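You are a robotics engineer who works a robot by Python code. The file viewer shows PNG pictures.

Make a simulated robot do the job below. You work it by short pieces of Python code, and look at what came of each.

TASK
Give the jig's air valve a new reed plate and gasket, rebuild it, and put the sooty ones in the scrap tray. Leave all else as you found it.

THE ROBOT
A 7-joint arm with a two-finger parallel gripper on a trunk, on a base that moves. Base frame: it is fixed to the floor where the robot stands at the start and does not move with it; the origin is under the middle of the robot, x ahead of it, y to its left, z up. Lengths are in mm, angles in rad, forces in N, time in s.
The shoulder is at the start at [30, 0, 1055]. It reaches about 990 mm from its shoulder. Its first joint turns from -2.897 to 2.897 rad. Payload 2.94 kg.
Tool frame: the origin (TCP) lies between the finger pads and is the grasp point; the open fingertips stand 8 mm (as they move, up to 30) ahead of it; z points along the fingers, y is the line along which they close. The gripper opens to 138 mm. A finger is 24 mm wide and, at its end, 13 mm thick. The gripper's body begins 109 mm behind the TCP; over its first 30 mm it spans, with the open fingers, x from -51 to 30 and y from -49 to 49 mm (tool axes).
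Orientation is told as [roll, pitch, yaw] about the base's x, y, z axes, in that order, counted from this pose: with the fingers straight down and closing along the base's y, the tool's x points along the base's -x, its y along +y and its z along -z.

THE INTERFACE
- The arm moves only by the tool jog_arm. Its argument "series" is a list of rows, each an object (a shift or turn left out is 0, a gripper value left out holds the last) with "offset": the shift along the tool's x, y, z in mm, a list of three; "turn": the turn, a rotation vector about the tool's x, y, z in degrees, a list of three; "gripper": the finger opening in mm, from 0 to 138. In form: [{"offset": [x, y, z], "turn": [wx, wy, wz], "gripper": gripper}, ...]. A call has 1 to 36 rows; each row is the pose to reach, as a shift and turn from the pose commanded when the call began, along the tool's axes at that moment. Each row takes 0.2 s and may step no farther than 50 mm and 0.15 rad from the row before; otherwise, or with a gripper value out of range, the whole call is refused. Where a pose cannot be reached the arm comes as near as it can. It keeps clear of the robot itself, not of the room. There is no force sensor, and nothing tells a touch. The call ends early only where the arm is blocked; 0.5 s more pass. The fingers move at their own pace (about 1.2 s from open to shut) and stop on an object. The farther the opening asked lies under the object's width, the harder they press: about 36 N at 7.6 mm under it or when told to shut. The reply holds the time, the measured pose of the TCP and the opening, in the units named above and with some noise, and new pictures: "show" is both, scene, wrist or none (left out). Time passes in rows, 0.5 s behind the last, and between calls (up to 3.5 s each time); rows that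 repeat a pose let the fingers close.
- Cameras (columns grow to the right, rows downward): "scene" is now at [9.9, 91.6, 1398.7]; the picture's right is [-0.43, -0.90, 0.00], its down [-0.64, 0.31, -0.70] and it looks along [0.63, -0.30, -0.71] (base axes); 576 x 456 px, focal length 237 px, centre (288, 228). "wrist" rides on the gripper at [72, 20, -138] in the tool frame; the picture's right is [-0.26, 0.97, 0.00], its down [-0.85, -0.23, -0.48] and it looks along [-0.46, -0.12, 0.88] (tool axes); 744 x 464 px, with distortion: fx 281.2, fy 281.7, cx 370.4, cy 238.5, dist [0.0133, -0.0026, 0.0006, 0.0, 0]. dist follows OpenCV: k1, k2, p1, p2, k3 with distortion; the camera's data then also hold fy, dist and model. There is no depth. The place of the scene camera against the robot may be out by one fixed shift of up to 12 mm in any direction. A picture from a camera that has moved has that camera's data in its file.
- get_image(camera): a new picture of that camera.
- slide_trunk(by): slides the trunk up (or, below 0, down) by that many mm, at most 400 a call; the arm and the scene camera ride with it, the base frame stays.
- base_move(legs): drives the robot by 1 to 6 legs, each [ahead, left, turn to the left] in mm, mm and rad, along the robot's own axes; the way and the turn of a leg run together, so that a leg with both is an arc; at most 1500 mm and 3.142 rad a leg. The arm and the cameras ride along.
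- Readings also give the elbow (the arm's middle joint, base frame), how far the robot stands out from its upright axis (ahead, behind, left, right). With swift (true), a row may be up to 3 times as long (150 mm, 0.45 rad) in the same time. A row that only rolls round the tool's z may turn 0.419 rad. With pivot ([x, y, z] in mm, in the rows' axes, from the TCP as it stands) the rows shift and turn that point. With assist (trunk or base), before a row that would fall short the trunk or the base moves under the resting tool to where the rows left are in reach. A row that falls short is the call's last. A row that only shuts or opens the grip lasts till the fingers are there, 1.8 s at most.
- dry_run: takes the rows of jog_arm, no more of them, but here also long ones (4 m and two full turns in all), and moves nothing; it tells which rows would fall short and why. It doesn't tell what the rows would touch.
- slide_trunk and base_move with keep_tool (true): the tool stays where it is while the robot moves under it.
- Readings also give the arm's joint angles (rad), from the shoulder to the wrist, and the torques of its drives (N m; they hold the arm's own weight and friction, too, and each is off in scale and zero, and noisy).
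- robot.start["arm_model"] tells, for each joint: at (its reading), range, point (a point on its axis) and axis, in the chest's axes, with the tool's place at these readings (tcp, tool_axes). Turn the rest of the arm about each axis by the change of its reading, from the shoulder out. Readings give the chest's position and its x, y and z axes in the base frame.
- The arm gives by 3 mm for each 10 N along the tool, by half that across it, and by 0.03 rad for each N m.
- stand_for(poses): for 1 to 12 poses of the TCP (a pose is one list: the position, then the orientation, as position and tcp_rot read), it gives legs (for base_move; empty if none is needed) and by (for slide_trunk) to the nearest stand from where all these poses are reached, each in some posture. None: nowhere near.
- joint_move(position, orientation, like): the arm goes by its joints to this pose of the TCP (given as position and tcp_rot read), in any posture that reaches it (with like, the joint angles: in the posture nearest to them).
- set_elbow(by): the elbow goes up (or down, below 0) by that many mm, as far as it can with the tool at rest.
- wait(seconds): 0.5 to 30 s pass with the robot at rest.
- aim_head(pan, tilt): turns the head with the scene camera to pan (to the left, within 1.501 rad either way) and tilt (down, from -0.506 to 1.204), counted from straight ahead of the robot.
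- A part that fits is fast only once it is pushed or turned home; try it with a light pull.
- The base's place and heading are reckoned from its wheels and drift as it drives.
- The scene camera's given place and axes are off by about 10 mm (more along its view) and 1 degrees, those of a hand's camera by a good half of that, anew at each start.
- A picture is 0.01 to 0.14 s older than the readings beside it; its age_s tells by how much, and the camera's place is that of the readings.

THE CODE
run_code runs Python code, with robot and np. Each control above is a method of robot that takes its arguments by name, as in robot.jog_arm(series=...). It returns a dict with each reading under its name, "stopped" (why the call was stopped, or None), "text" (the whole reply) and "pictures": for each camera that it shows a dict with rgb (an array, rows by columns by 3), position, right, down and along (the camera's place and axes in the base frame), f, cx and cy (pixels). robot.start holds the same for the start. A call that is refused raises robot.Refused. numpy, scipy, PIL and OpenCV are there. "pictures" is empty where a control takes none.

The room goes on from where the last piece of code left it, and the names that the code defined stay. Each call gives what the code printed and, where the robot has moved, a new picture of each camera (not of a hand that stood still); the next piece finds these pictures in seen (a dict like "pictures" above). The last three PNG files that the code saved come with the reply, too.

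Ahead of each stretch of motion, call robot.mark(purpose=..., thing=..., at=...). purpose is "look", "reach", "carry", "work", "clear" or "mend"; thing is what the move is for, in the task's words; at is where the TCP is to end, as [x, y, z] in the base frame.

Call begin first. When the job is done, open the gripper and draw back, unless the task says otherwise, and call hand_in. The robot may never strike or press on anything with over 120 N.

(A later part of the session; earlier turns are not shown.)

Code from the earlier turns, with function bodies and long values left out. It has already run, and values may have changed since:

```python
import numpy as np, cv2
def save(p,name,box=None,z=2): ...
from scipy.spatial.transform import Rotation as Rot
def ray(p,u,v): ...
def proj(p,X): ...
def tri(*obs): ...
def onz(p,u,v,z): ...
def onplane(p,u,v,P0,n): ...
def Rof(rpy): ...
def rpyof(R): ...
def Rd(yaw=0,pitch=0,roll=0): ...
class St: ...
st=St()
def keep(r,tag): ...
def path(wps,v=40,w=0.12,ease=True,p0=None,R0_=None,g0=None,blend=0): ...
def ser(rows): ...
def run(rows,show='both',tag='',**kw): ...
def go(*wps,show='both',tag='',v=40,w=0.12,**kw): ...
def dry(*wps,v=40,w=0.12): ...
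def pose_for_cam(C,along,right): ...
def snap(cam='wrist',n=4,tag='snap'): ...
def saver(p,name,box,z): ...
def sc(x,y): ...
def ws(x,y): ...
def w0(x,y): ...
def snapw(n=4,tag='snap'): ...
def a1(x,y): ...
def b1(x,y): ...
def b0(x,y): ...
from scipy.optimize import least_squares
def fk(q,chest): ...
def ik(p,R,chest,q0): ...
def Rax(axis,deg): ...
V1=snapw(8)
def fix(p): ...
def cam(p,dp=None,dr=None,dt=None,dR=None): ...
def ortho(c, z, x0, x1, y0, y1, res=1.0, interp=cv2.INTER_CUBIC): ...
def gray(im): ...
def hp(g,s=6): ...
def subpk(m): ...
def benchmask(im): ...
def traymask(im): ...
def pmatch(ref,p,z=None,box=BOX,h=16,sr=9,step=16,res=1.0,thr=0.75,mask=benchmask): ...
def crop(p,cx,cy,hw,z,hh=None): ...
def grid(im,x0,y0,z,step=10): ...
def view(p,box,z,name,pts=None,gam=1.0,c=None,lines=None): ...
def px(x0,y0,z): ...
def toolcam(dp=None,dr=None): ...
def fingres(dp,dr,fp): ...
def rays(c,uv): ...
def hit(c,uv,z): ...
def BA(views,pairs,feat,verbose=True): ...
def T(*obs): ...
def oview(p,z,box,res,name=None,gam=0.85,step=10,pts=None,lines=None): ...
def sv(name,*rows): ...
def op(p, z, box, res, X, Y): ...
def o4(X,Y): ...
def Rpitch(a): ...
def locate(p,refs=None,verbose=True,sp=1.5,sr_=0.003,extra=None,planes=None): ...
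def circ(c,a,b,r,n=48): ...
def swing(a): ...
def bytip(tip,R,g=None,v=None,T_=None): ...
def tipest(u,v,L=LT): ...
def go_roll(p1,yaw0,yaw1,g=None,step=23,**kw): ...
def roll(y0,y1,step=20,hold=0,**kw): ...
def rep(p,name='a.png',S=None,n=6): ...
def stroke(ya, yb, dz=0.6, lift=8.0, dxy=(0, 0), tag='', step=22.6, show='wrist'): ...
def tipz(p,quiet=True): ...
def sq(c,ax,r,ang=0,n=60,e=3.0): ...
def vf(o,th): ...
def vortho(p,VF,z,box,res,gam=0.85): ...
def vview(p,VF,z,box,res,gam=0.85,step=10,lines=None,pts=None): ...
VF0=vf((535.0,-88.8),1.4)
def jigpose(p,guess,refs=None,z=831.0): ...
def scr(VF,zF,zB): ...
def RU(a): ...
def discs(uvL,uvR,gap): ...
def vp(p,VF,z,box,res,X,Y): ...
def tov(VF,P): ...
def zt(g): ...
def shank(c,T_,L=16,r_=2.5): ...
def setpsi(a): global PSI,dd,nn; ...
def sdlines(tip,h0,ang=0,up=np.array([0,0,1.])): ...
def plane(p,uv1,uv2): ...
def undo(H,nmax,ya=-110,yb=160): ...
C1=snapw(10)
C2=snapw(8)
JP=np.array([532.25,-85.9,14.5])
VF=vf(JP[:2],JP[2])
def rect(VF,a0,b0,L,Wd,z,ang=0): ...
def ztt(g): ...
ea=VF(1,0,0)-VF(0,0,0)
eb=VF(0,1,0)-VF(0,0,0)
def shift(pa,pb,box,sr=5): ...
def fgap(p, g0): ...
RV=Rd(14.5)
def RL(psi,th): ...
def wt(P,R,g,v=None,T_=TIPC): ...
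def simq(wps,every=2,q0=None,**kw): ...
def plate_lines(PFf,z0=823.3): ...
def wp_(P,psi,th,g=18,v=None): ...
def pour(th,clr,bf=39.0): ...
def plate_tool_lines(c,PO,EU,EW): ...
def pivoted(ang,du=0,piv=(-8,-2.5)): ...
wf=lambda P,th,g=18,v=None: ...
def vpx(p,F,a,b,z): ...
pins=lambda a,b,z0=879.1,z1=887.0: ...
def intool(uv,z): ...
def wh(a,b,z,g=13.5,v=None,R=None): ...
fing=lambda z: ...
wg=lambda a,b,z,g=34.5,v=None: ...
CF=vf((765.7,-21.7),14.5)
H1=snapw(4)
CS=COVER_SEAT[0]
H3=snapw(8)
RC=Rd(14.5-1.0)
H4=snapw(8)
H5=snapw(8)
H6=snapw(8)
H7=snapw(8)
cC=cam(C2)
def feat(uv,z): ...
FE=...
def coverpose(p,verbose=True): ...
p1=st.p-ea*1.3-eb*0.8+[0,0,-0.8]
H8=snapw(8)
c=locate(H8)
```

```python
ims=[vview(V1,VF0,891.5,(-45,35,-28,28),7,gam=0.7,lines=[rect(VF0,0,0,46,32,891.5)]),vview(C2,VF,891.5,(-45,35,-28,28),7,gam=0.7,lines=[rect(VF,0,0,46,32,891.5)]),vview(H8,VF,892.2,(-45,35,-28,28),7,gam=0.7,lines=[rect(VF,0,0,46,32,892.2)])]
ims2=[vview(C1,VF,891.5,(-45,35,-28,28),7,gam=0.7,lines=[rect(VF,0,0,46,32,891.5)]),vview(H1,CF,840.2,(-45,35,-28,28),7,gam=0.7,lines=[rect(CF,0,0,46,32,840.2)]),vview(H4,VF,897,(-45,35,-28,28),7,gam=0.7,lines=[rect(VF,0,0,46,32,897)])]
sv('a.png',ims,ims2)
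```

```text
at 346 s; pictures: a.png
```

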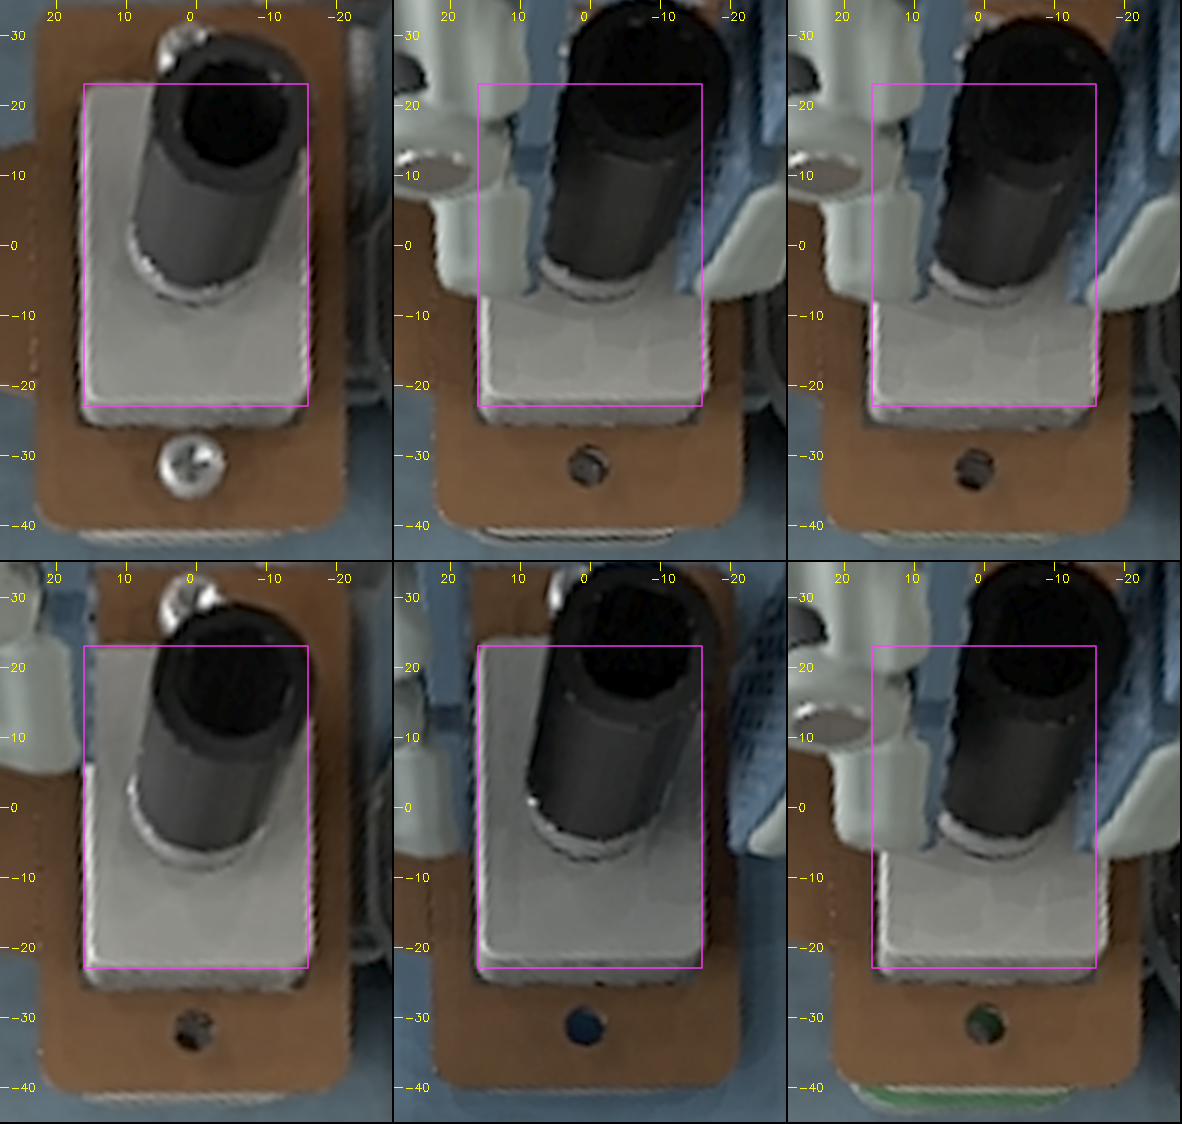

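```python
p1=st.p-ea*1.4-eb*0.9
r=go((p1,Rd(11.6),12,0.25),tag='cover slide4')
H9=snapw(8); c=locate(H9); print('vs seat',(tov(VF,c['tcp'])-tov(VF,CS)).round(2),'yaw',np.degrees(rpyof(c['R'])).round(2))
x=coverpose(H9)
sv('a.png',[view(p,(300,130,450,280),4,None,gam=0.7) for p in (H9,C2)])
```

```text
t 347.9 pos [529.8, -87.4, 935.0] err [-2.4 -0.6  3.7] rot [ 0.2 -0.2 11.9] rerr [ 0.27 -0.18  0.32] gap 19.1 
  q [-0.12, 0.407, 0.045, 2.119, -0.024, 0.614, -0.026] tq [1.63, -13.63, 0.21, -3.41, -0.28, -0.04, -0.04] log 402
snap wrist log 403 None
locate n 1460 res px 0.06 tcp [530.14 -87.2  934.04] vs cmd [-2.03 -0.38  2.78] rot vs cmd [ 0.23 -0.06  0.32] dt [ 1.1  0.6 -0.9] sd [0.13 0.17 0.13]
vs seat [-2.27  0.12  3.08] yaw [ 0.21 -0.11 11.92]
(356.5, 168.2) (np.float32(-0.54), np.float32(1.44), 0.83)
(423.8, 195.8) (np.float32(-0.5), np.float32(-0.62), 0.96)
(339, 182) (np.float32(-0.06), np.float32(1.73), 0.93)
(380, 174) (np.float32(-0.87), np.float32(0.87), 0.97)
(366.5, 247) (np.float32(-0.01), np.float32(-2.42), 0.91)
(385, 150) (np.float32(-1.01), np.float32(1.2), 0.7)
(325, 165) (np.float32(0.04), np.float32(3.19), 0.93)
(440, 178) (np.float32(-1.87), np.float32(-1.47), 0.94)
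base da,db,dz, roll,pitch,yaw [ 0.03  0.18  1.12 -0.01 -2.8  -0.42] res 0.19 7
at 348 s; pictures: scene, wrist, a.png
```

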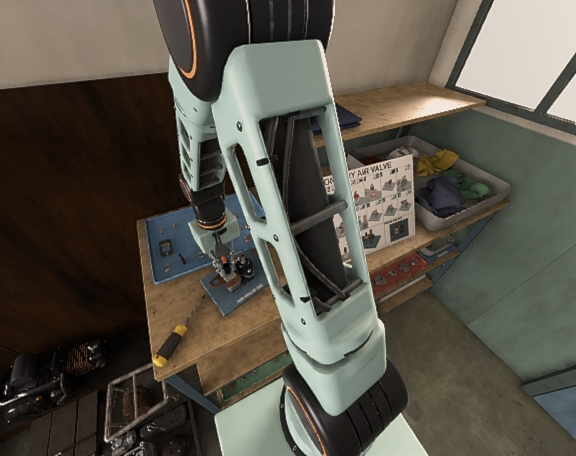

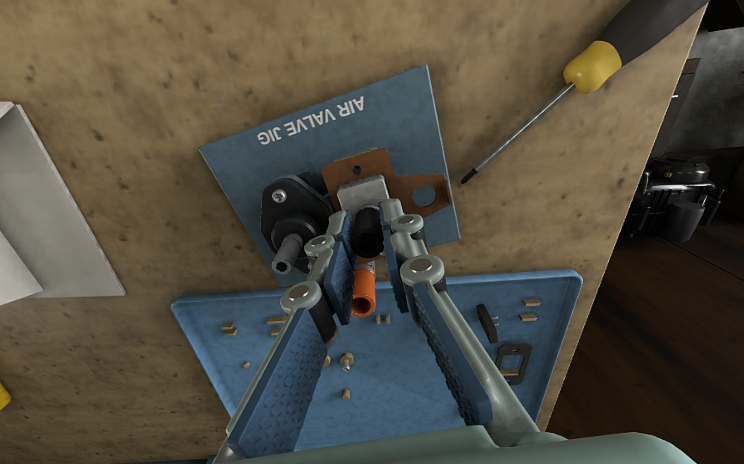

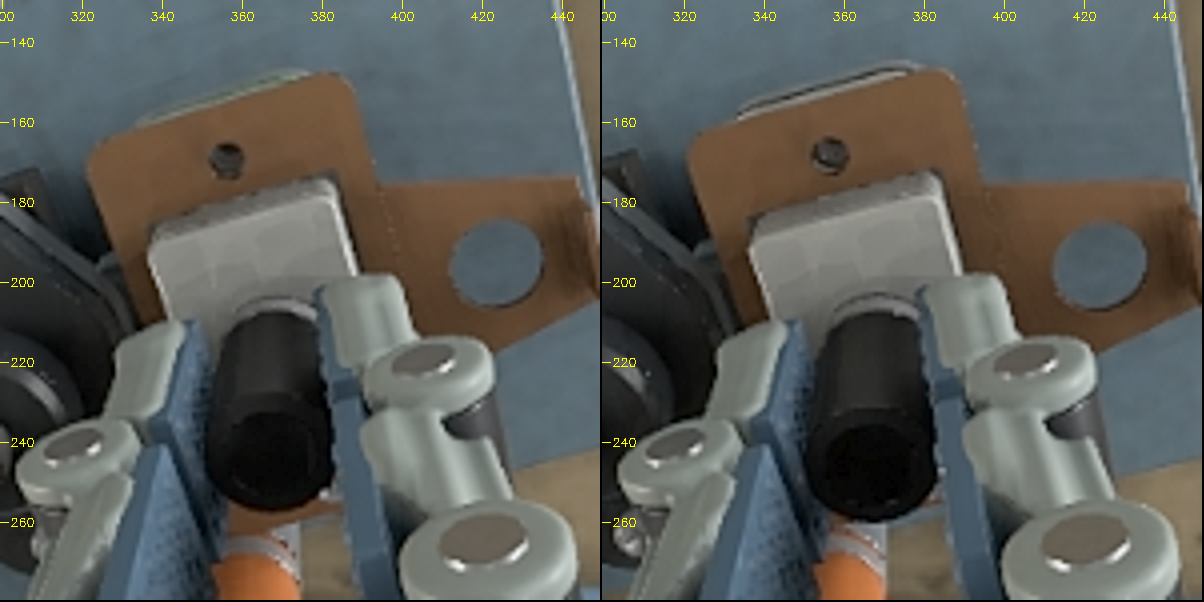

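```python
p1=st.p+[0,0,1.4]+ea*0.6+eb*0.5
r=go((p1,Rd(12.5),12),(p1,Rd(12.5),30),tag='cover let go')
H10=snapw(8); c=locate(H10); print('vs seat',(tov(VF,c['tcp'])-tov(VF,CS)).round(2),'yaw',np.degrees(rpyof(c['R'])).round(2))
def coverpose(p,verbose=True,dz0=None):
    c=cam(p); X=[];U=[]
    for uv,z,h in FE:
        P=feat(uv,z); pu=proj(c,P)[0]; d=np.round(pu-uv).astype(int)
        q=dict(p); q['rgb']=np.roll(p['rgb'],(-d[1],-d[0]),(0,1))
        u,v=int(round(uv[0])),int(round(uv[1])); s_=shift(C2,q,(u-h,v-h,u+h,v+h),7)
        if s_ and s_[2]>0.7: X.append(P); U.append(np.array(uv)+d+np.array(s_[:2],float))
        if verbose: print(uv,d,s_)
    X=np.array(X);U=np.array(U); O=VF(0,0,874.6)
    def f(x):
        Rr=Rot.from_rotvec(x[3]*ea/57.3+x[4]*eb/57.3+np.array([0,0,x[5]])/57.3).as_matrix()
        Y=O+x[0]*ea+x[1]*eb+[0,0,x[2]]+(X-O)@Rr.T
        return np.r_[((proj(c,Y)-U)/0.2).ravel(),x[2]/3,x[3]/1.0]
    s=least_squares(f,np.zeros(6),loss='soft_l1'); print('base da,db,dz, roll,pitch,yaw',s.x.round(2),'res',np.abs(s.fun[:-2]*0.2).mean().round(2),len(X)); return s.x
x=coverpose(H10)
sv('a.png',[view(p,(300,130,450,280),4,None,gam=0.7) for p in (H10,C2)])
```

```text
t 348.6 pos [530.9, -88.4, 935.6] err [-1.7 -2.2  2.9] rot [-0.2  0.1 12.4] rerr [-0.19  0.07 -0.12] gap 29.9 
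  q [-0.126, 0.41, 0.044, 2.112, -0.033, 0.621, -0.026] tq [-0.14, -14.76, 0.43, -3.89, -0.1, -0.07, 0.06] log 405
snap wrist log 406 None
locate n 1549 res px 0.06 tcp [531.05 -88.   933.84] vs cmd [-1.57 -1.81  1.18] rot vs cmd [-0.12  0.21 -0.06] dt [ 1.6  0.1 -1.2] sd [0.14 0.17 0.13]
vs seat [-1.59 -0.88  2.88] yaw [-0.08  0.23 12.44]
(356.5, 168.2) [1 1] (np.float32(-0.3), np.float32(-0.58), 0.74)
(423.8, 195.8) [ 1 -1] (np.float32(1.75), np.float32(-1.25), 0.74)
(339, 182) [2 2] (np.float32(-0.73), np.float32(-1.16), 0.94)
(380, 174) [0 0] (np.float32(0.32), np.float32(-0.39), 0.96)
(366.5, 247) [ 3 -1] (np.float32(-1.39), np.float32(-2.48), 0.8)
(385, 150) [0 1] (np.float32(0.42), np.float32(-0.91), 0.86)
(325, 165) [1 3] (np.float32(0.52), np.float32(-1.2), 0.95)
(440, 178) [ 0 -2] (np.float32(0.02), np.float32(0.11), 0.98)
base da,db,dz, roll,pitch,yaw [-0.05  0.05  0.65 -0.09 -2.23 -0.1 ] res 0.31 8
at 349 s; pictures: scene, wrist, a.png
```

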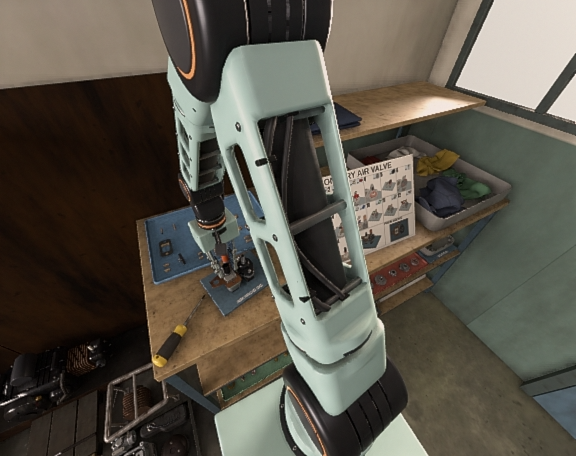

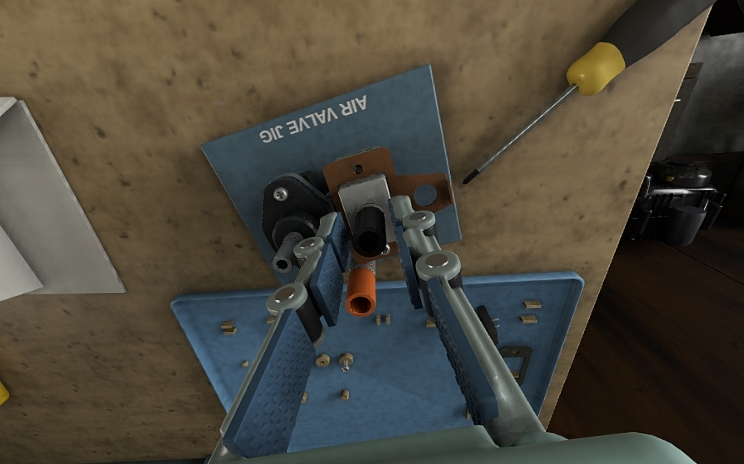

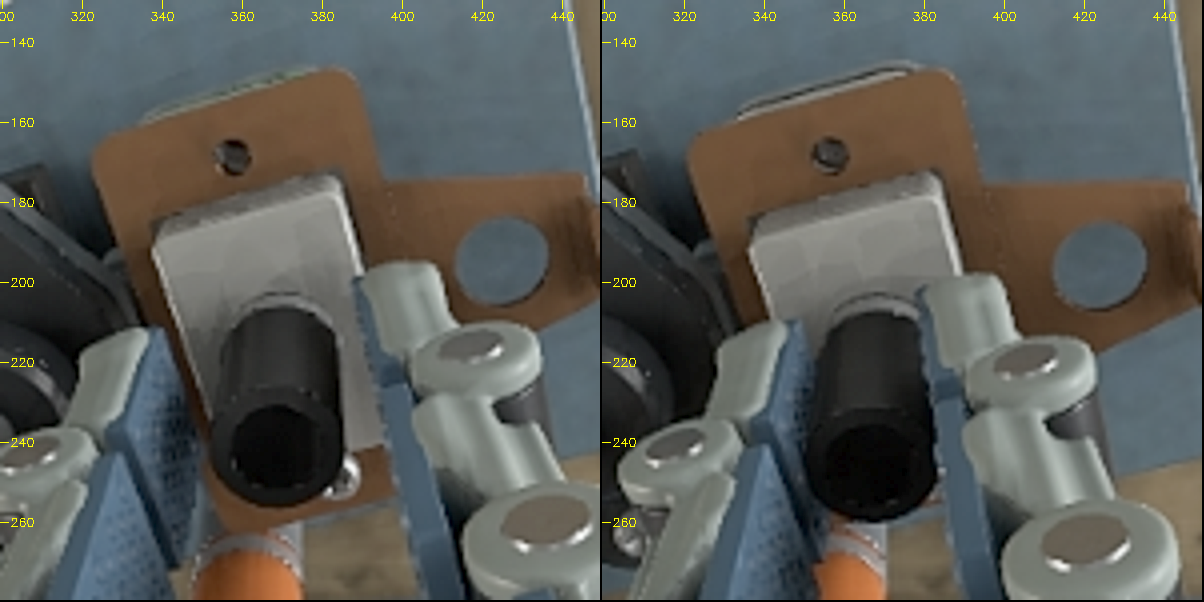

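```python
ims=[vview(p,VF,881.6,(15,60,-30,30),9,gam=0.6,lines=[rect(VF,0,0,78,44,881.6)]) for p in (H10,C1)]
ims2=[vview(H1,CF,830.3,(15,60,-30,30),9,gam=0.6,lines=[rect(CF,0,0,78,44,830.3)]),vview(C2,VF,881.6,(15,60,-30,30),9,gam=0.6,lines=[rect(VF,0,0,78,44,881.6)])]
sv('a.png',ims,ims2)
for p in (H10,C1,C2): print(tov(VF,cam(p)['position']).round(1))
sv('b.png',[view(p,(345,220,410,275),9,None,gam=0.55) for p in (H10,H1)])
```

```text
[ -73.3   22.2 1069.2]
[ -72.7   20.1 1099.6]
[ -73.    20.  1066.1]
at 349 s; pictures: a.png, b.png
```

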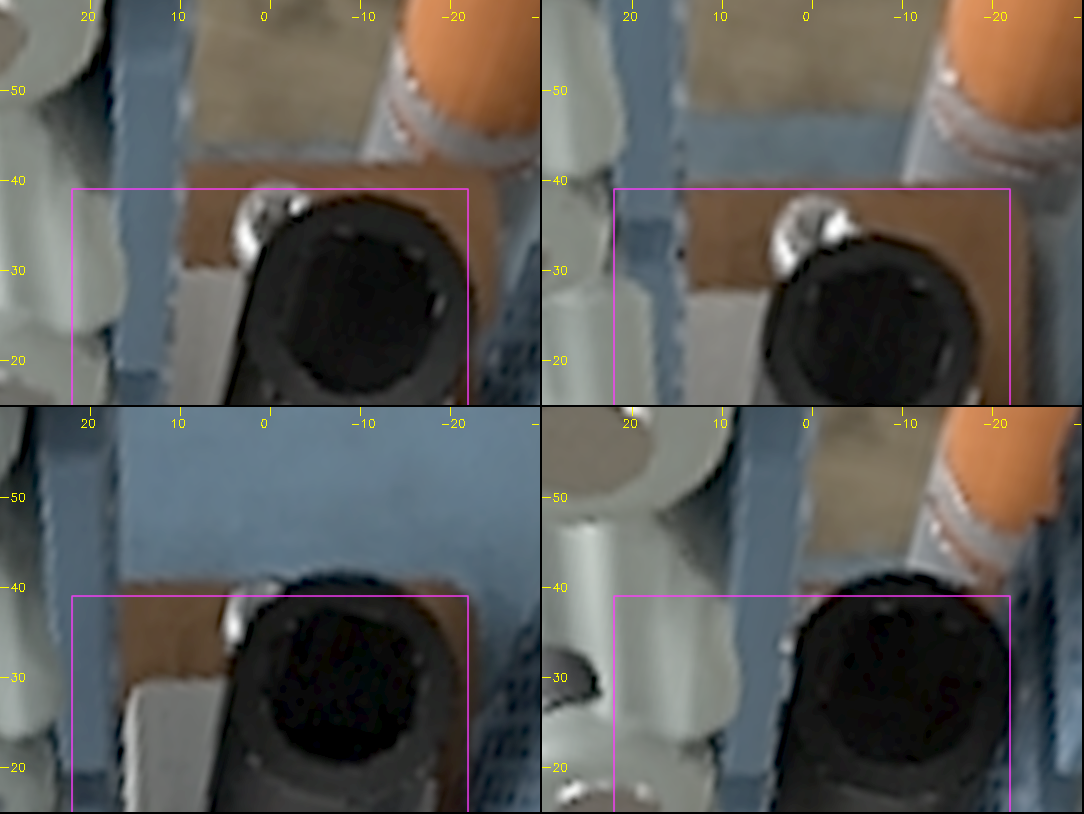

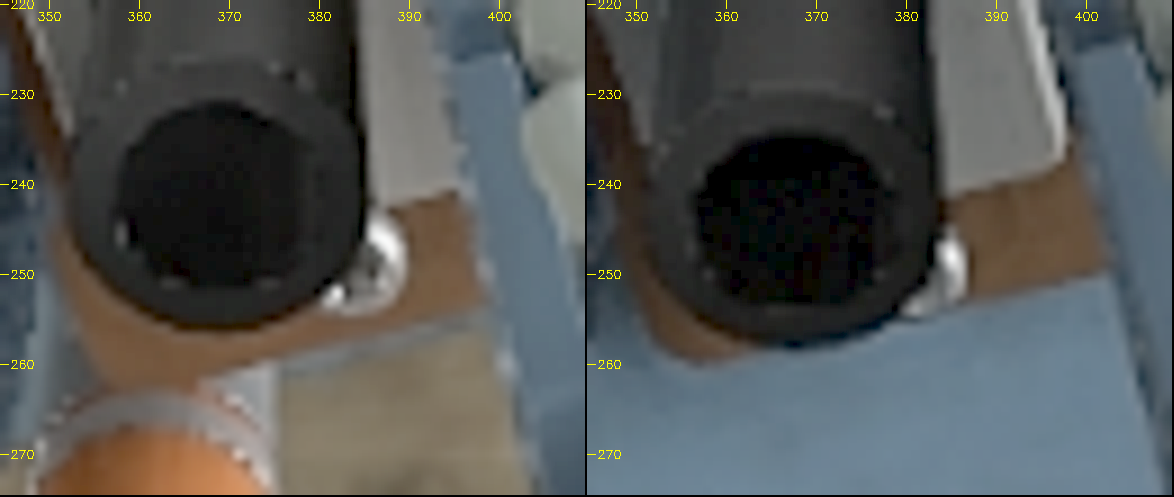

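```python
robot.mark(purpose='mend',thing='cover: seat its far hole on the dowel',at=(CS+[0,0,1.3]).tolist())
R1=Rd(14.0)
p1=st.p+eb*1.3-ea*0.6
r=go((p1,R1,30),(p1,R1,12),tag='cover regrip',show='wrist')
H11=snapw(6); c=locate(H11); print('vs seat',(tov(VF,c['tcp'])-tov(VF,CS)).round(2),'yaw',np.degrees(rpyof(c['R'])).round(2)); x=coverpose(H11,False)
def about(P,axis,deg,d=(0,0,0)):
    Rr=Rax(axis,deg); return (P+Rr@(st.p-P)+np.array(d,float),Rr@st.R)
pp,Rr=about(VF(30,0,878),eb,1.4,(0,0,-1.3))
r=go((pp,Rr,12,0.5),tag='cover lean',show='wrist')
H12=snapw(6); c=locate(H12); print('vs seat',(tov(VF,c['tcp'])-tov(VF,CS)).round(2),'yaw',np.degrees(rpyof(c['R'])).round(2)); x=coverpose(H12,False)
sv('a.png',[view(p,(300,130,450,280),4,None,gam=0.7) for p in (H12,C2)])
```

```text
t 349.8 pos [529.8, -87.0, 933.9] err [-1.9 -1.9  1.2] rot [-0.2  0.  14. ] rerr [-0.17 -0.04 -0.02] gap 19.4 
  q [-0.124, 0.408, 0.049, 2.117, -0.038, 0.618, -0.045] tq [0.13, -14.32, 1.05, -4.36, 0.0, -0.08, 0.05] log 407
snap wrist log 408 None
locate n 1480 res px 0.06 tcp [529.39 -87.04 933.57] vs cmd [-2.33 -1.97  0.91] rot vs cmd [-0.2   0.16 -0.  ] dt [ 0.3 -0.5 -0.9] sd [0.13 0.17 0.13]
vs seat [-2.96  0.46  2.61] yaw [-0.15  0.2  14.  ]
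base da,db,dz, roll,pitch,yaw [-0.46  0.36  1.6  -0.08 -2.53 -0.16] res 0.14 8
t 350.6 pos [530.7, -87.4, 933.6] err [-2.3 -2.7  1.5] rot [ 0.1  1.1 14. ] rerr [ 0.13 -0.23 -0.02] gap 19.4 
  q [-0.122, 0.421, 0.051, 2.096, -0.037, 0.644, -0.047] tq [0.04, -15.08, 0.39, -4.14, -0.13, -0.25, 0.06] log 409
snap wrist log 410 None
locate n 1489 res px 0.06 tcp [530.63 -87.01 933.48] vs cmd [-2.38 -2.27  1.4 ] rot vs cmd [ 0.15 -0.32 -0.01] dt [-0.9 -0.3 -0.1] sd [0.13 0.16 0.13]
vs seat [-1.75  0.18  2.52] yaw [ 0.05  1.05 14.  ]
base da,db,dz, roll,pitch,yaw [-0.06  0.24  1.57 -0.03 -1.78 -0.24] res 0.15 8
at 351 s; pictures: scene, wrist, a.png
```

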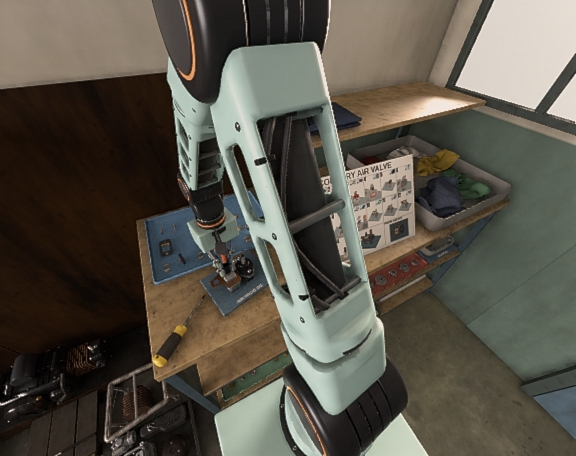

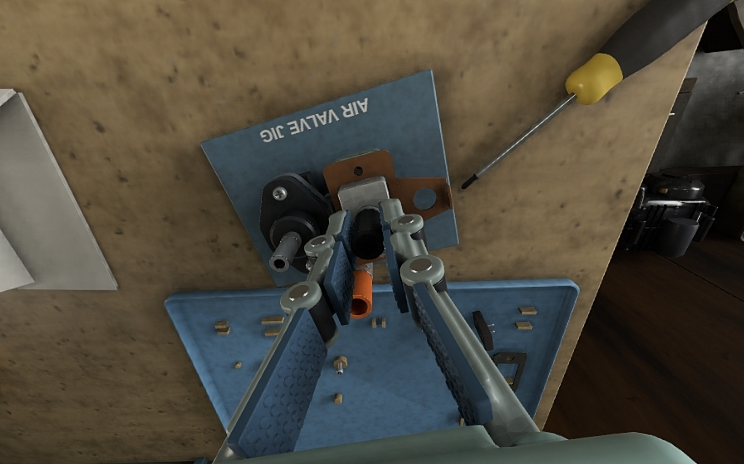

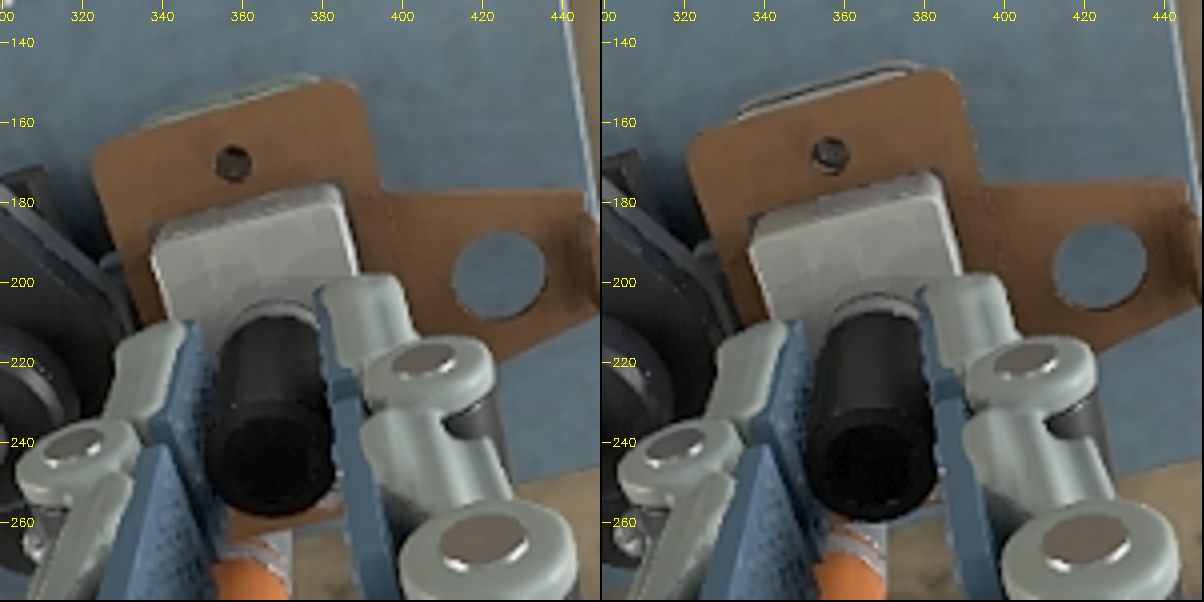

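```python
import inspect, linecache
H13=snapw(4,'H13'); c=locate(H13); x=coverpose(H13)
print(st.p,st.g, np.degrees(Rot.from_matrix(st.R@RV.T).as_rotvec()))
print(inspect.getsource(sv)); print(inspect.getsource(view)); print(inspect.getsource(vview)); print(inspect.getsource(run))
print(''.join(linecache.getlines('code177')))
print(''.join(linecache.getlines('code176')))
```

```text
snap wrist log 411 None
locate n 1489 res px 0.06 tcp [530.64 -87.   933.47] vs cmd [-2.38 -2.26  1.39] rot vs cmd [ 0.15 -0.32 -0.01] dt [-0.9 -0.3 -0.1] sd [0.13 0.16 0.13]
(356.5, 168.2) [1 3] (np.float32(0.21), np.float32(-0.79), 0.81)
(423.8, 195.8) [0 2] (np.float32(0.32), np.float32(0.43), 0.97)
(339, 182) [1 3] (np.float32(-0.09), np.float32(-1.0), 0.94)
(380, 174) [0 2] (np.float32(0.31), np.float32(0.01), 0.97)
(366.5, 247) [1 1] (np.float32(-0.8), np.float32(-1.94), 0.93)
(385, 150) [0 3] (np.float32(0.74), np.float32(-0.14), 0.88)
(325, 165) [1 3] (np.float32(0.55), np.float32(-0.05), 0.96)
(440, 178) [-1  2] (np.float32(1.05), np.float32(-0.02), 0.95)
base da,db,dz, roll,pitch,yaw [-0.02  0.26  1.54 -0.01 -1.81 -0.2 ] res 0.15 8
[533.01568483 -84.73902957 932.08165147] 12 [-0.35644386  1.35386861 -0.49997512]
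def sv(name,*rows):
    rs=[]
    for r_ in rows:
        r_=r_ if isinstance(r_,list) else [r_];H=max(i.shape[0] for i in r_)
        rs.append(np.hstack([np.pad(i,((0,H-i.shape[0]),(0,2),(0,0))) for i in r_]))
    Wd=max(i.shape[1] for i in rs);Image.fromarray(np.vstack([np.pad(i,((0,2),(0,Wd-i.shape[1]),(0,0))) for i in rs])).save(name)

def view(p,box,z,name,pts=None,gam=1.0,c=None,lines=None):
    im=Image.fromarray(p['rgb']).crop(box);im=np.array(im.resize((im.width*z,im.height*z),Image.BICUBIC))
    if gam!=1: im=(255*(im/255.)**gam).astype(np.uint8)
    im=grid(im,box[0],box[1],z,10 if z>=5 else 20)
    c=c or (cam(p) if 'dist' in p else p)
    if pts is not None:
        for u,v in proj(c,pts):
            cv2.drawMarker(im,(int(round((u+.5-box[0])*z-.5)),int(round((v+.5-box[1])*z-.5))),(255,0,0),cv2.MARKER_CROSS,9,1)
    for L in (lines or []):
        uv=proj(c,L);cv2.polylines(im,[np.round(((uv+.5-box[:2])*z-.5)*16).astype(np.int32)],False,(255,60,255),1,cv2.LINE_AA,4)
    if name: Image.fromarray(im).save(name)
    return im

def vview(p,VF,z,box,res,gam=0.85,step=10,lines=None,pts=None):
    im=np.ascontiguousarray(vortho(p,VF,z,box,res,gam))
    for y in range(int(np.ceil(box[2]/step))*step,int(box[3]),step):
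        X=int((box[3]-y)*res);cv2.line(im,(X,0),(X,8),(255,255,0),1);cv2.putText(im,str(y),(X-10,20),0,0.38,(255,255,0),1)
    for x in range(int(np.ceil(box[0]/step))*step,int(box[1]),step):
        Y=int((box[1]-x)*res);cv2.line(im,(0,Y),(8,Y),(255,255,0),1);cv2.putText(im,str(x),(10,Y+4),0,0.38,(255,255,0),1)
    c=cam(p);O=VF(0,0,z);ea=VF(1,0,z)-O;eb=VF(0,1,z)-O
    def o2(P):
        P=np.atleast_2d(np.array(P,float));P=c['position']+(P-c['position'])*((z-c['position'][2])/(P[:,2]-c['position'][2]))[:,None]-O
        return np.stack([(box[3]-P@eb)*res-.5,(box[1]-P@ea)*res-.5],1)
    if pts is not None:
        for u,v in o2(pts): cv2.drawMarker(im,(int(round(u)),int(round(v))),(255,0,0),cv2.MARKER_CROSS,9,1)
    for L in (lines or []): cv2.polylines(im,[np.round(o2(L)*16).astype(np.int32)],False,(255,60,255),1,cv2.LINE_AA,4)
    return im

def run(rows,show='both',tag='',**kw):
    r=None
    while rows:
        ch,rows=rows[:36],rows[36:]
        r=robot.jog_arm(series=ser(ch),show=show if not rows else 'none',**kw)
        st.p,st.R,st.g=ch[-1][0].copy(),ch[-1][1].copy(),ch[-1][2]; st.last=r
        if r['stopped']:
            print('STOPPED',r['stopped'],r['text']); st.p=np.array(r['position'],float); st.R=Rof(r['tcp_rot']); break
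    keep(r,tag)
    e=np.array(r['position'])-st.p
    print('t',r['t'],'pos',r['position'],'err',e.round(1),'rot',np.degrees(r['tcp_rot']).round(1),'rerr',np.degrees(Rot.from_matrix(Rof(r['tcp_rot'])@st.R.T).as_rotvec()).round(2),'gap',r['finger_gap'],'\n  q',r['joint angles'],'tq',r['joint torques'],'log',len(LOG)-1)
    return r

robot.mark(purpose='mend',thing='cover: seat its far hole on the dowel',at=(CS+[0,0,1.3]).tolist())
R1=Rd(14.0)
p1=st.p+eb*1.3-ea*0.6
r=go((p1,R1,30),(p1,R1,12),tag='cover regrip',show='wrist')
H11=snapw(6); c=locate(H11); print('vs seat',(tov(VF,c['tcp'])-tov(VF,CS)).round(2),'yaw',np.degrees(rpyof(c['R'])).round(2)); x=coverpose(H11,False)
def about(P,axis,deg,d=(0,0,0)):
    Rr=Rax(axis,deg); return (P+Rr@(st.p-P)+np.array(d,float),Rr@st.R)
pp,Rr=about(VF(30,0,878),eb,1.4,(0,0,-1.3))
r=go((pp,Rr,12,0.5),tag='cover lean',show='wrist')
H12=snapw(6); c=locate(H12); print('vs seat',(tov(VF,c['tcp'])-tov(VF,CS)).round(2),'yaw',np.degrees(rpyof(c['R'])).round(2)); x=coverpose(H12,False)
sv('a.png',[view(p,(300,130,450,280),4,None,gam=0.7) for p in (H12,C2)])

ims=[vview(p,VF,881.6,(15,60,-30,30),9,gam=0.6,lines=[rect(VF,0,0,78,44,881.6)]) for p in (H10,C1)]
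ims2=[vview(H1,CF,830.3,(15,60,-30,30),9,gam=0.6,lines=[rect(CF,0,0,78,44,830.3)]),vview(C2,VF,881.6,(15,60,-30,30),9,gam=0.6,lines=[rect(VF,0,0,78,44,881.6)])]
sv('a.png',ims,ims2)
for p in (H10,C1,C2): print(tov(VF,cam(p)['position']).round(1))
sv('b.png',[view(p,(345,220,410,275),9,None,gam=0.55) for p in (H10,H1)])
at 351 s; pictures: none, as the robot has not moved
```

```python
robot.mark(purpose='work',thing='cover: press it level onto its dowels',at=CS.tolist())
pp,Rr=about(VF(-39,0,874.6),eb,1.7,(0,0,-1.6))
print(tov(VF,pp)-tov(VF,st.p))
r=go((pp,Rr,12,0.7),tag='cover level',show='wrist')
H14=snapw(6); c=locate(H14); print('vs seat',(tov(VF,c['tcp'])-tov(VF,CS)).round(2),'rpy',np.degrees(rpyof(c['R'])).round(2)); x=coverpose(H14,False)
sv('a.png',[view(p,(300,130,450,280),4,None,gam=0.7) for p in (H14,C2)])
```

```text
[ 1.68764503e+00  9.10382880e-15 -2.81289845e+00]
t 351.8 pos [532.8, -87.6, 933.7] err [-1.8 -3.3  4.4] rot [ 0.2  3.  13.9] rerr [ 0.22 -0.07 -0.09] gap 19.4 
  q [-0.122, 0.443, 0.051, 2.056, -0.037, 0.695, -0.049] tq [0.2, -12.26, 1.39, -4.43, 0.16, -1.06, 0.01] log 412
snap wrist log 413 None
locate n 1464 res px 0.06 tcp [532.07 -86.9  933.72] vs cmd [-2.58 -2.59  4.45] rot vs cmd [ 0.19  0.11 -0.  ] dt [ 1.6  0.3 -1.3] sd [0.13 0.16 0.12]
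vs seat [-0.33 -0.08  2.76] rpy [ 0.18  3.16 14.01]
base da,db,dz, roll,pitch,yaw [ 0.27  0.36  1.1   1.   -0.89  0.23] res 0.27 8
at 352 s; pictures: scene, wrist, a.png
```

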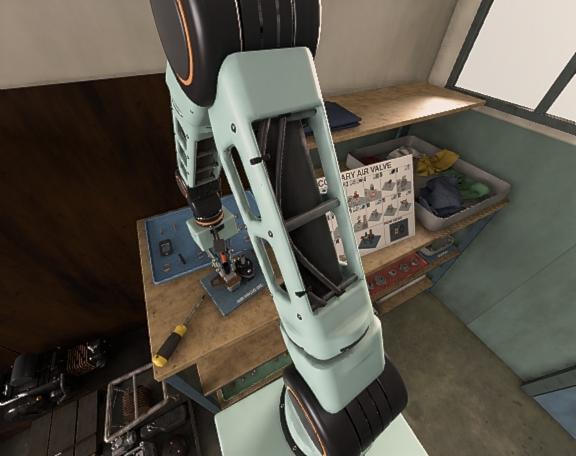

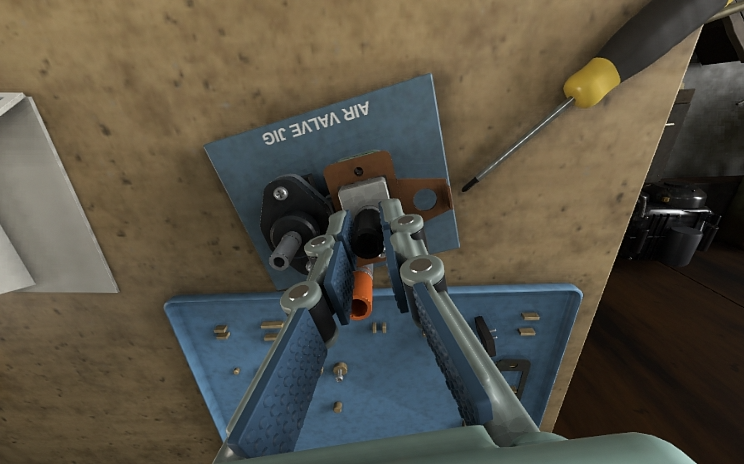

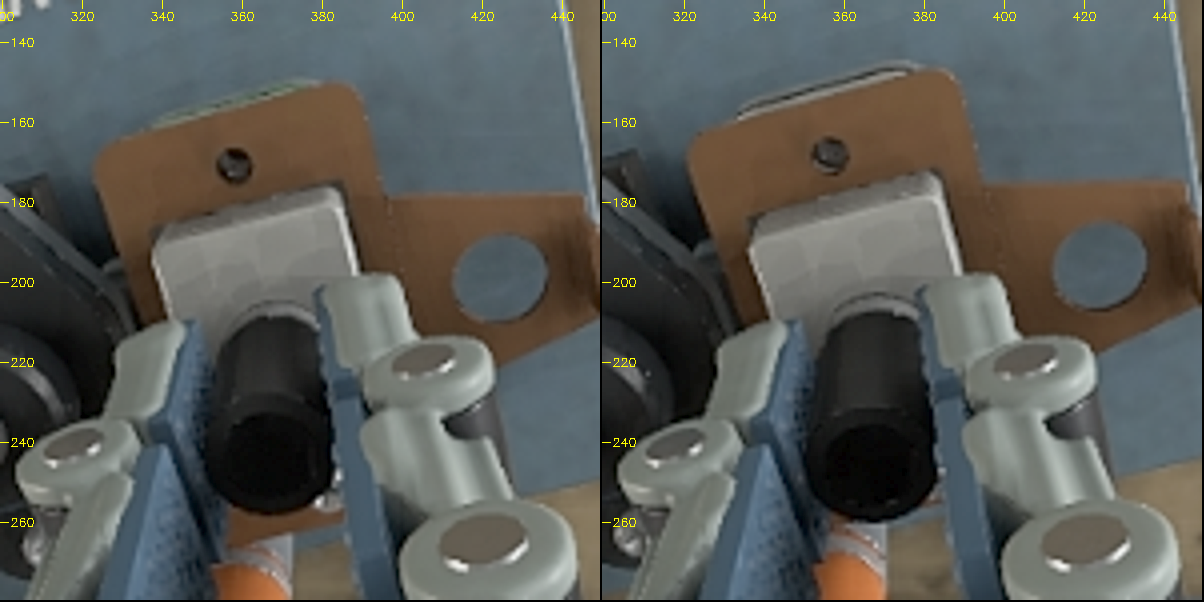

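```python
for nm in ('H9','H10','H11','H12','H14'):
    p=globals().get(nm)
    if p is None: continue
    c=cam(p); print(nm,(tov(VF,c['tcp'])-tov(VF,CS)).round(2),np.degrees(rpyof(c['R'])).round(2),p.get('gap'))
    coverpose(p,False)
print(FE)
print(tov(VF,cam(C2)['tcp'])-tov(VF,CS))
```

```text
H9 [-2.27  0.12  3.08] [ 0.21 -0.11 11.92] 19.1
base da,db,dz, roll,pitch,yaw [ 0.15  0.16  0.39  0.12 -2.51 -0.41] res 0.18 7
H10 [-1.59 -0.88  2.88] [-0.08  0.23 12.44] 29.9
base da,db,dz, roll,pitch,yaw [-0.05  0.05  0.65 -0.09 -2.23 -0.1 ] res 0.31 8
H11 [-2.96  0.46  2.61] [-0.15  0.2  14.  ] 19.4
base da,db,dz, roll,pitch,yaw [-0.46  0.36  1.6  -0.08 -2.53 -0.16] res 0.14 8
H12 [-1.75  0.18  2.52] [ 0.05  1.05 14.  ] 19.4
base da,db,dz, roll,pitch,yaw [-0.06  0.24  1.57 -0.03 -1.78 -0.24] res 0.15 8
H14 [-0.33 -0.08  2.76] [ 0.18  3.16 14.01] 19.4
base da,db,dz, roll,pitch,yaw [ 0.27  0.36  1.1   1.   -0.89  0.23] res 0.27 8
[((356.5, 168.2), 881.6, 7), ((423.8, 195.8), 881.6, 15), ((339, 182), 891.5, 7), ((380, 174), 891.5, 7), ((366.5, 247), 931.3, 14), ((385, 150), 881.6, 7), ((325, 165), 881.6, 7), ((440, 178), 881.6, 6)]
[0. 0. 0.]
at 352 s; pictures: none, as the robot has not moved
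```

```python
boxes={'nearhole':(350,163,365,178),'ear':(409,184,440,214),'cornerL':(333,177,347,191),'cornerR':(374,170,388,184),'hosetop':(354,236,378,260),'brR':(379,146,393,160),'brL':(319,160,333,174),'farscrew':(378,247,386,258),'faredge':(358,256,384,268)}
for k,b in boxes.items(): print(k,shift(H14,H12,b,4),shift(H14,H11,b,4),shift(H14,C2,b,6))
for p in (C2,H11,H12,H14): jigpose(p,JP)
ims=[vview(p,VF,881.6,(-55,55,-35,65),5,gam=0.6,lines=[rect(VF,0,0,78,44,881.6)]) for p in (H14,C2)]
sv('a.png',ims)
ims=[vview(p,VF,874.0,(-55,-20,-30,30),12,gam=0.6) for p in (H11,H14,C2)]
sv('b.png',*[[i] for i in ims])
```

```text
nearhole (np.float32(-0.23), np.float32(-0.54), 0.94) (np.float32(-0.25), np.float32(-0.54), 0.93) (np.float32(-1.37), np.float32(-3.13), 0.83)
ear (np.float32(-0.13), np.float32(-0.96), 0.96) (np.float32(-0.16), np.float32(-0.97), 0.96) (np.float32(-0.6), np.float32(-3.32), 0.95)
cornerL (np.float32(-0.28), np.float32(-0.35), 0.96) (np.float32(-0.13), np.float32(-0.16), 0.95) (np.float32(-1.28), np.float32(-1.98), 0.92)
cornerR (np.float32(-0.06), np.float32(-0.38), 0.98) (np.float32(-0.01), np.float32(-0.36), 0.98) (np.float32(-0.3), np.float32(-2.36), 0.94)
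hosetop (np.float32(0.24), np.float32(0.78), 0.99) (np.float32(0.27), np.float32(0.81), 0.98) (np.float32(-0.13), np.float32(1.64), 0.92)
brR (np.float32(-0.58), np.float32(-0.83), 0.91) (np.float32(-1.01), np.float32(-0.83), 0.9) (np.float32(-1.14), np.float32(-3.73), 0.83)
brL (np.float32(-0.32), np.float32(-1.31), 0.88) (np.float32(-0.38), np.float32(-1.52), 0.89) (np.float32(-1.78), np.float32(-4.42), 0.87)
farscrew (np.float32(0.69), np.float32(0.0), 0.82) (np.float32(0.67), np.float32(0.05), 0.82) (np.float32(-0.69), np.float32(3.11), 0.79)
faredge (np.float32(0.15), np.float32(-0.45), 0.86) (np.float32(0.25), np.float32(-0.48), 0.86) (np.float32(-1.92), np.float32(1.7), 0.7)
jig [532.21 -85.91  14.49] 94 0.1
jig [532.18 -85.89  14.54] 91 0.13
jig [532.16 -85.88  14.53] 96 0.11
jig [532.09 -85.97  14.47] 97 0.11
at 352 s; pictures: a.png, b.png
```

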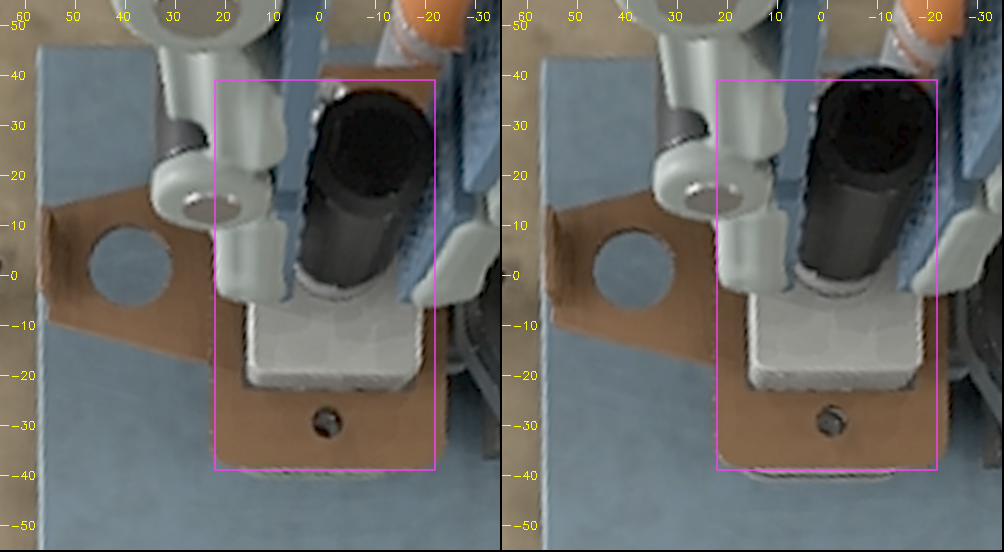

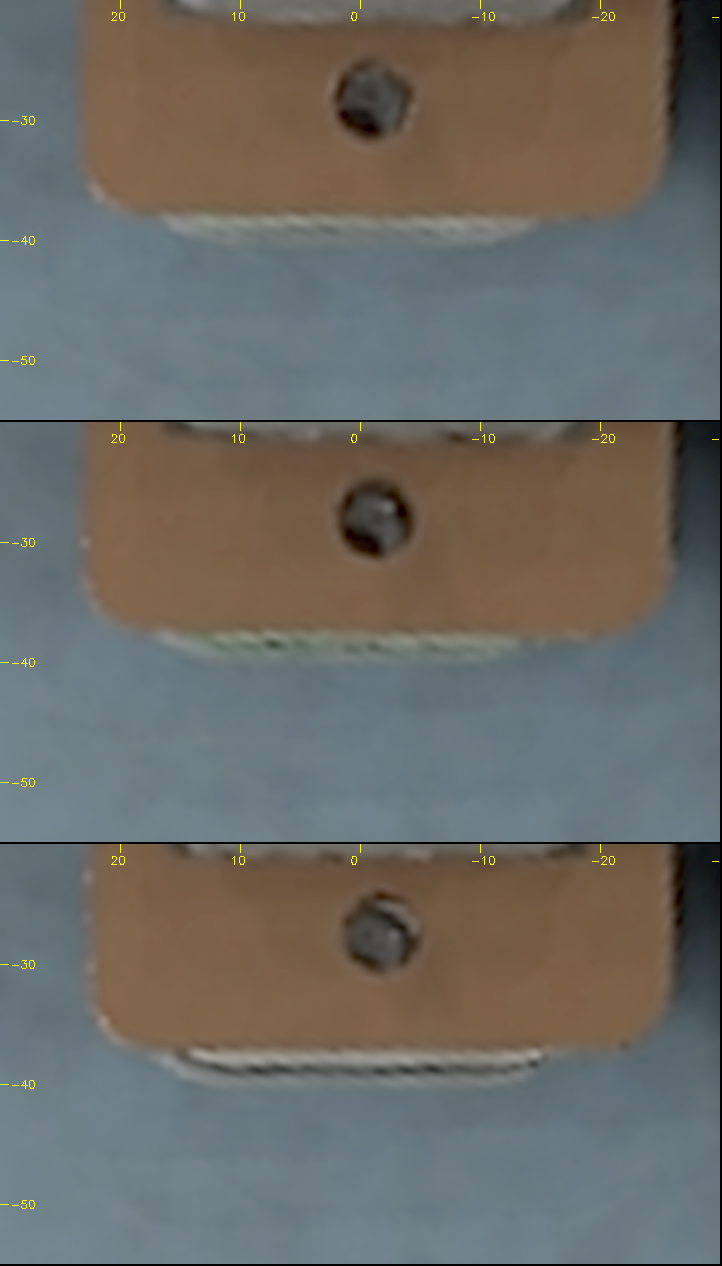

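```python
ims=[vview(p,VF,881.6,(22,52,-26,10),10,gam=0.55,lines=[rect(VF,0,0,78,44,881.6)],step=5) for p in (H10,H11,H12,H14,C2,C1)]
sv('a.png',ims[:3],ims[3:])
for p in (H10,H11,H12,H14,C2,C1): print(tov(VF,cam(p)['position']).round(1))
```

```text
[ -73.3   22.2 1069.2]
[ -75.3   21.7 1068.9]
[ -72.1   20.9 1069.9]
[ -65.6   20.3 1072.7]
[ -73.    20.  1066.1]
[ -72.7   20.1 1099.6]
at 352 s; pictures: a.png
```

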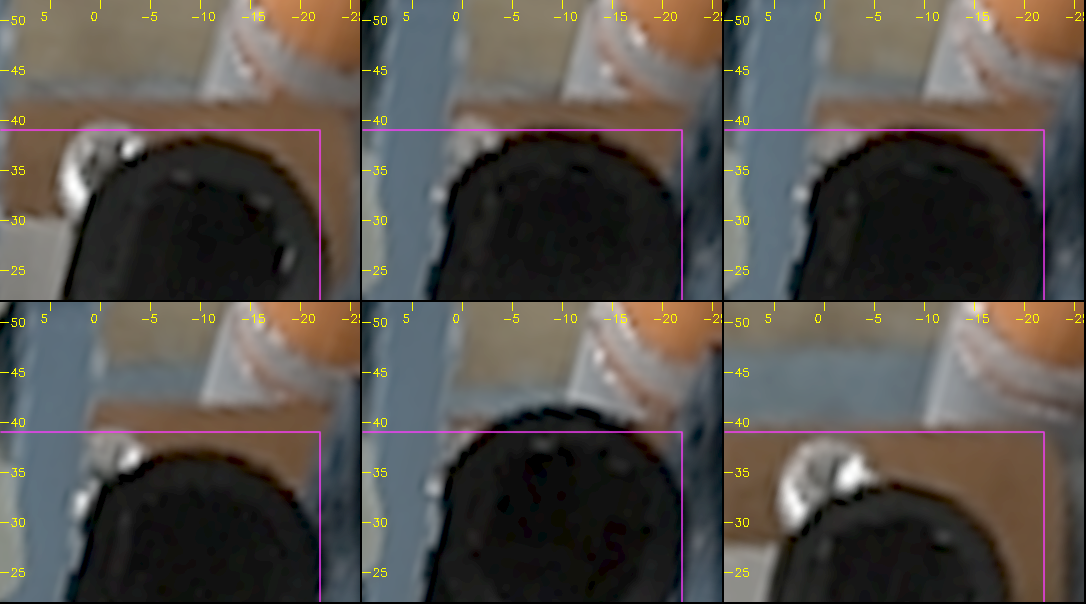

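```python
from scipy.ndimage import map_coordinates, gaussian_filter1d
def edgefit(p,P0,P1,nrm,w=2.0,n=40,sign=0,ch=None):
    c=cam(p); im=p['rgb'].astype(float); g=im.mean(2) if ch is None else im@np.array(ch,float)
    ts=np.linspace(0,1,n); ss=np.arange(-w,w+1e-6,0.05); out=[]
    for t in ts:
        P=(np.array(P0)*(1-t)+np.array(P1)*t)[None]+ss[:,None]*np.array(nrm)[None]
        uv=proj(c,np.array([VF(*q) for q in P])); pr=map_coordinates(g,[uv[:,1],uv[:,0]],order=3)
        d=gaussian_filter1d(pr,4,order=1); d=np.abs(d) if sign==0 else d*sign
        k=np.argmax(d[6:-6])+6; m=(np.abs(np.arange(len(d))-k)<=12)&(d>0.4*d[k]); out.append((ss[m]*d[m]).sum()/d[m].sum())
    out=np.array(out); L=np.linalg.norm(np.array(P1)-P0); x=(ts-.5)*L
    s=least_squares(lambda q:(q[0]+q[1]*x-out)/0.08,[np.median(out),0],loss='cauchy')
    return round(s.x[0],2),round(np.degrees(s.x[1]),2),round(np.median(np.abs(s.fun))*0.08,2)
ims=[vview(p,VF,891.5,(-45,35,-28,28),6,gam=0.7,step=5) for p in (C1,C2,H10,H11,H14)]
sv('a.png',ims[:3],ims[3:])
```

```text
at 352 s; pictures: a.png
```

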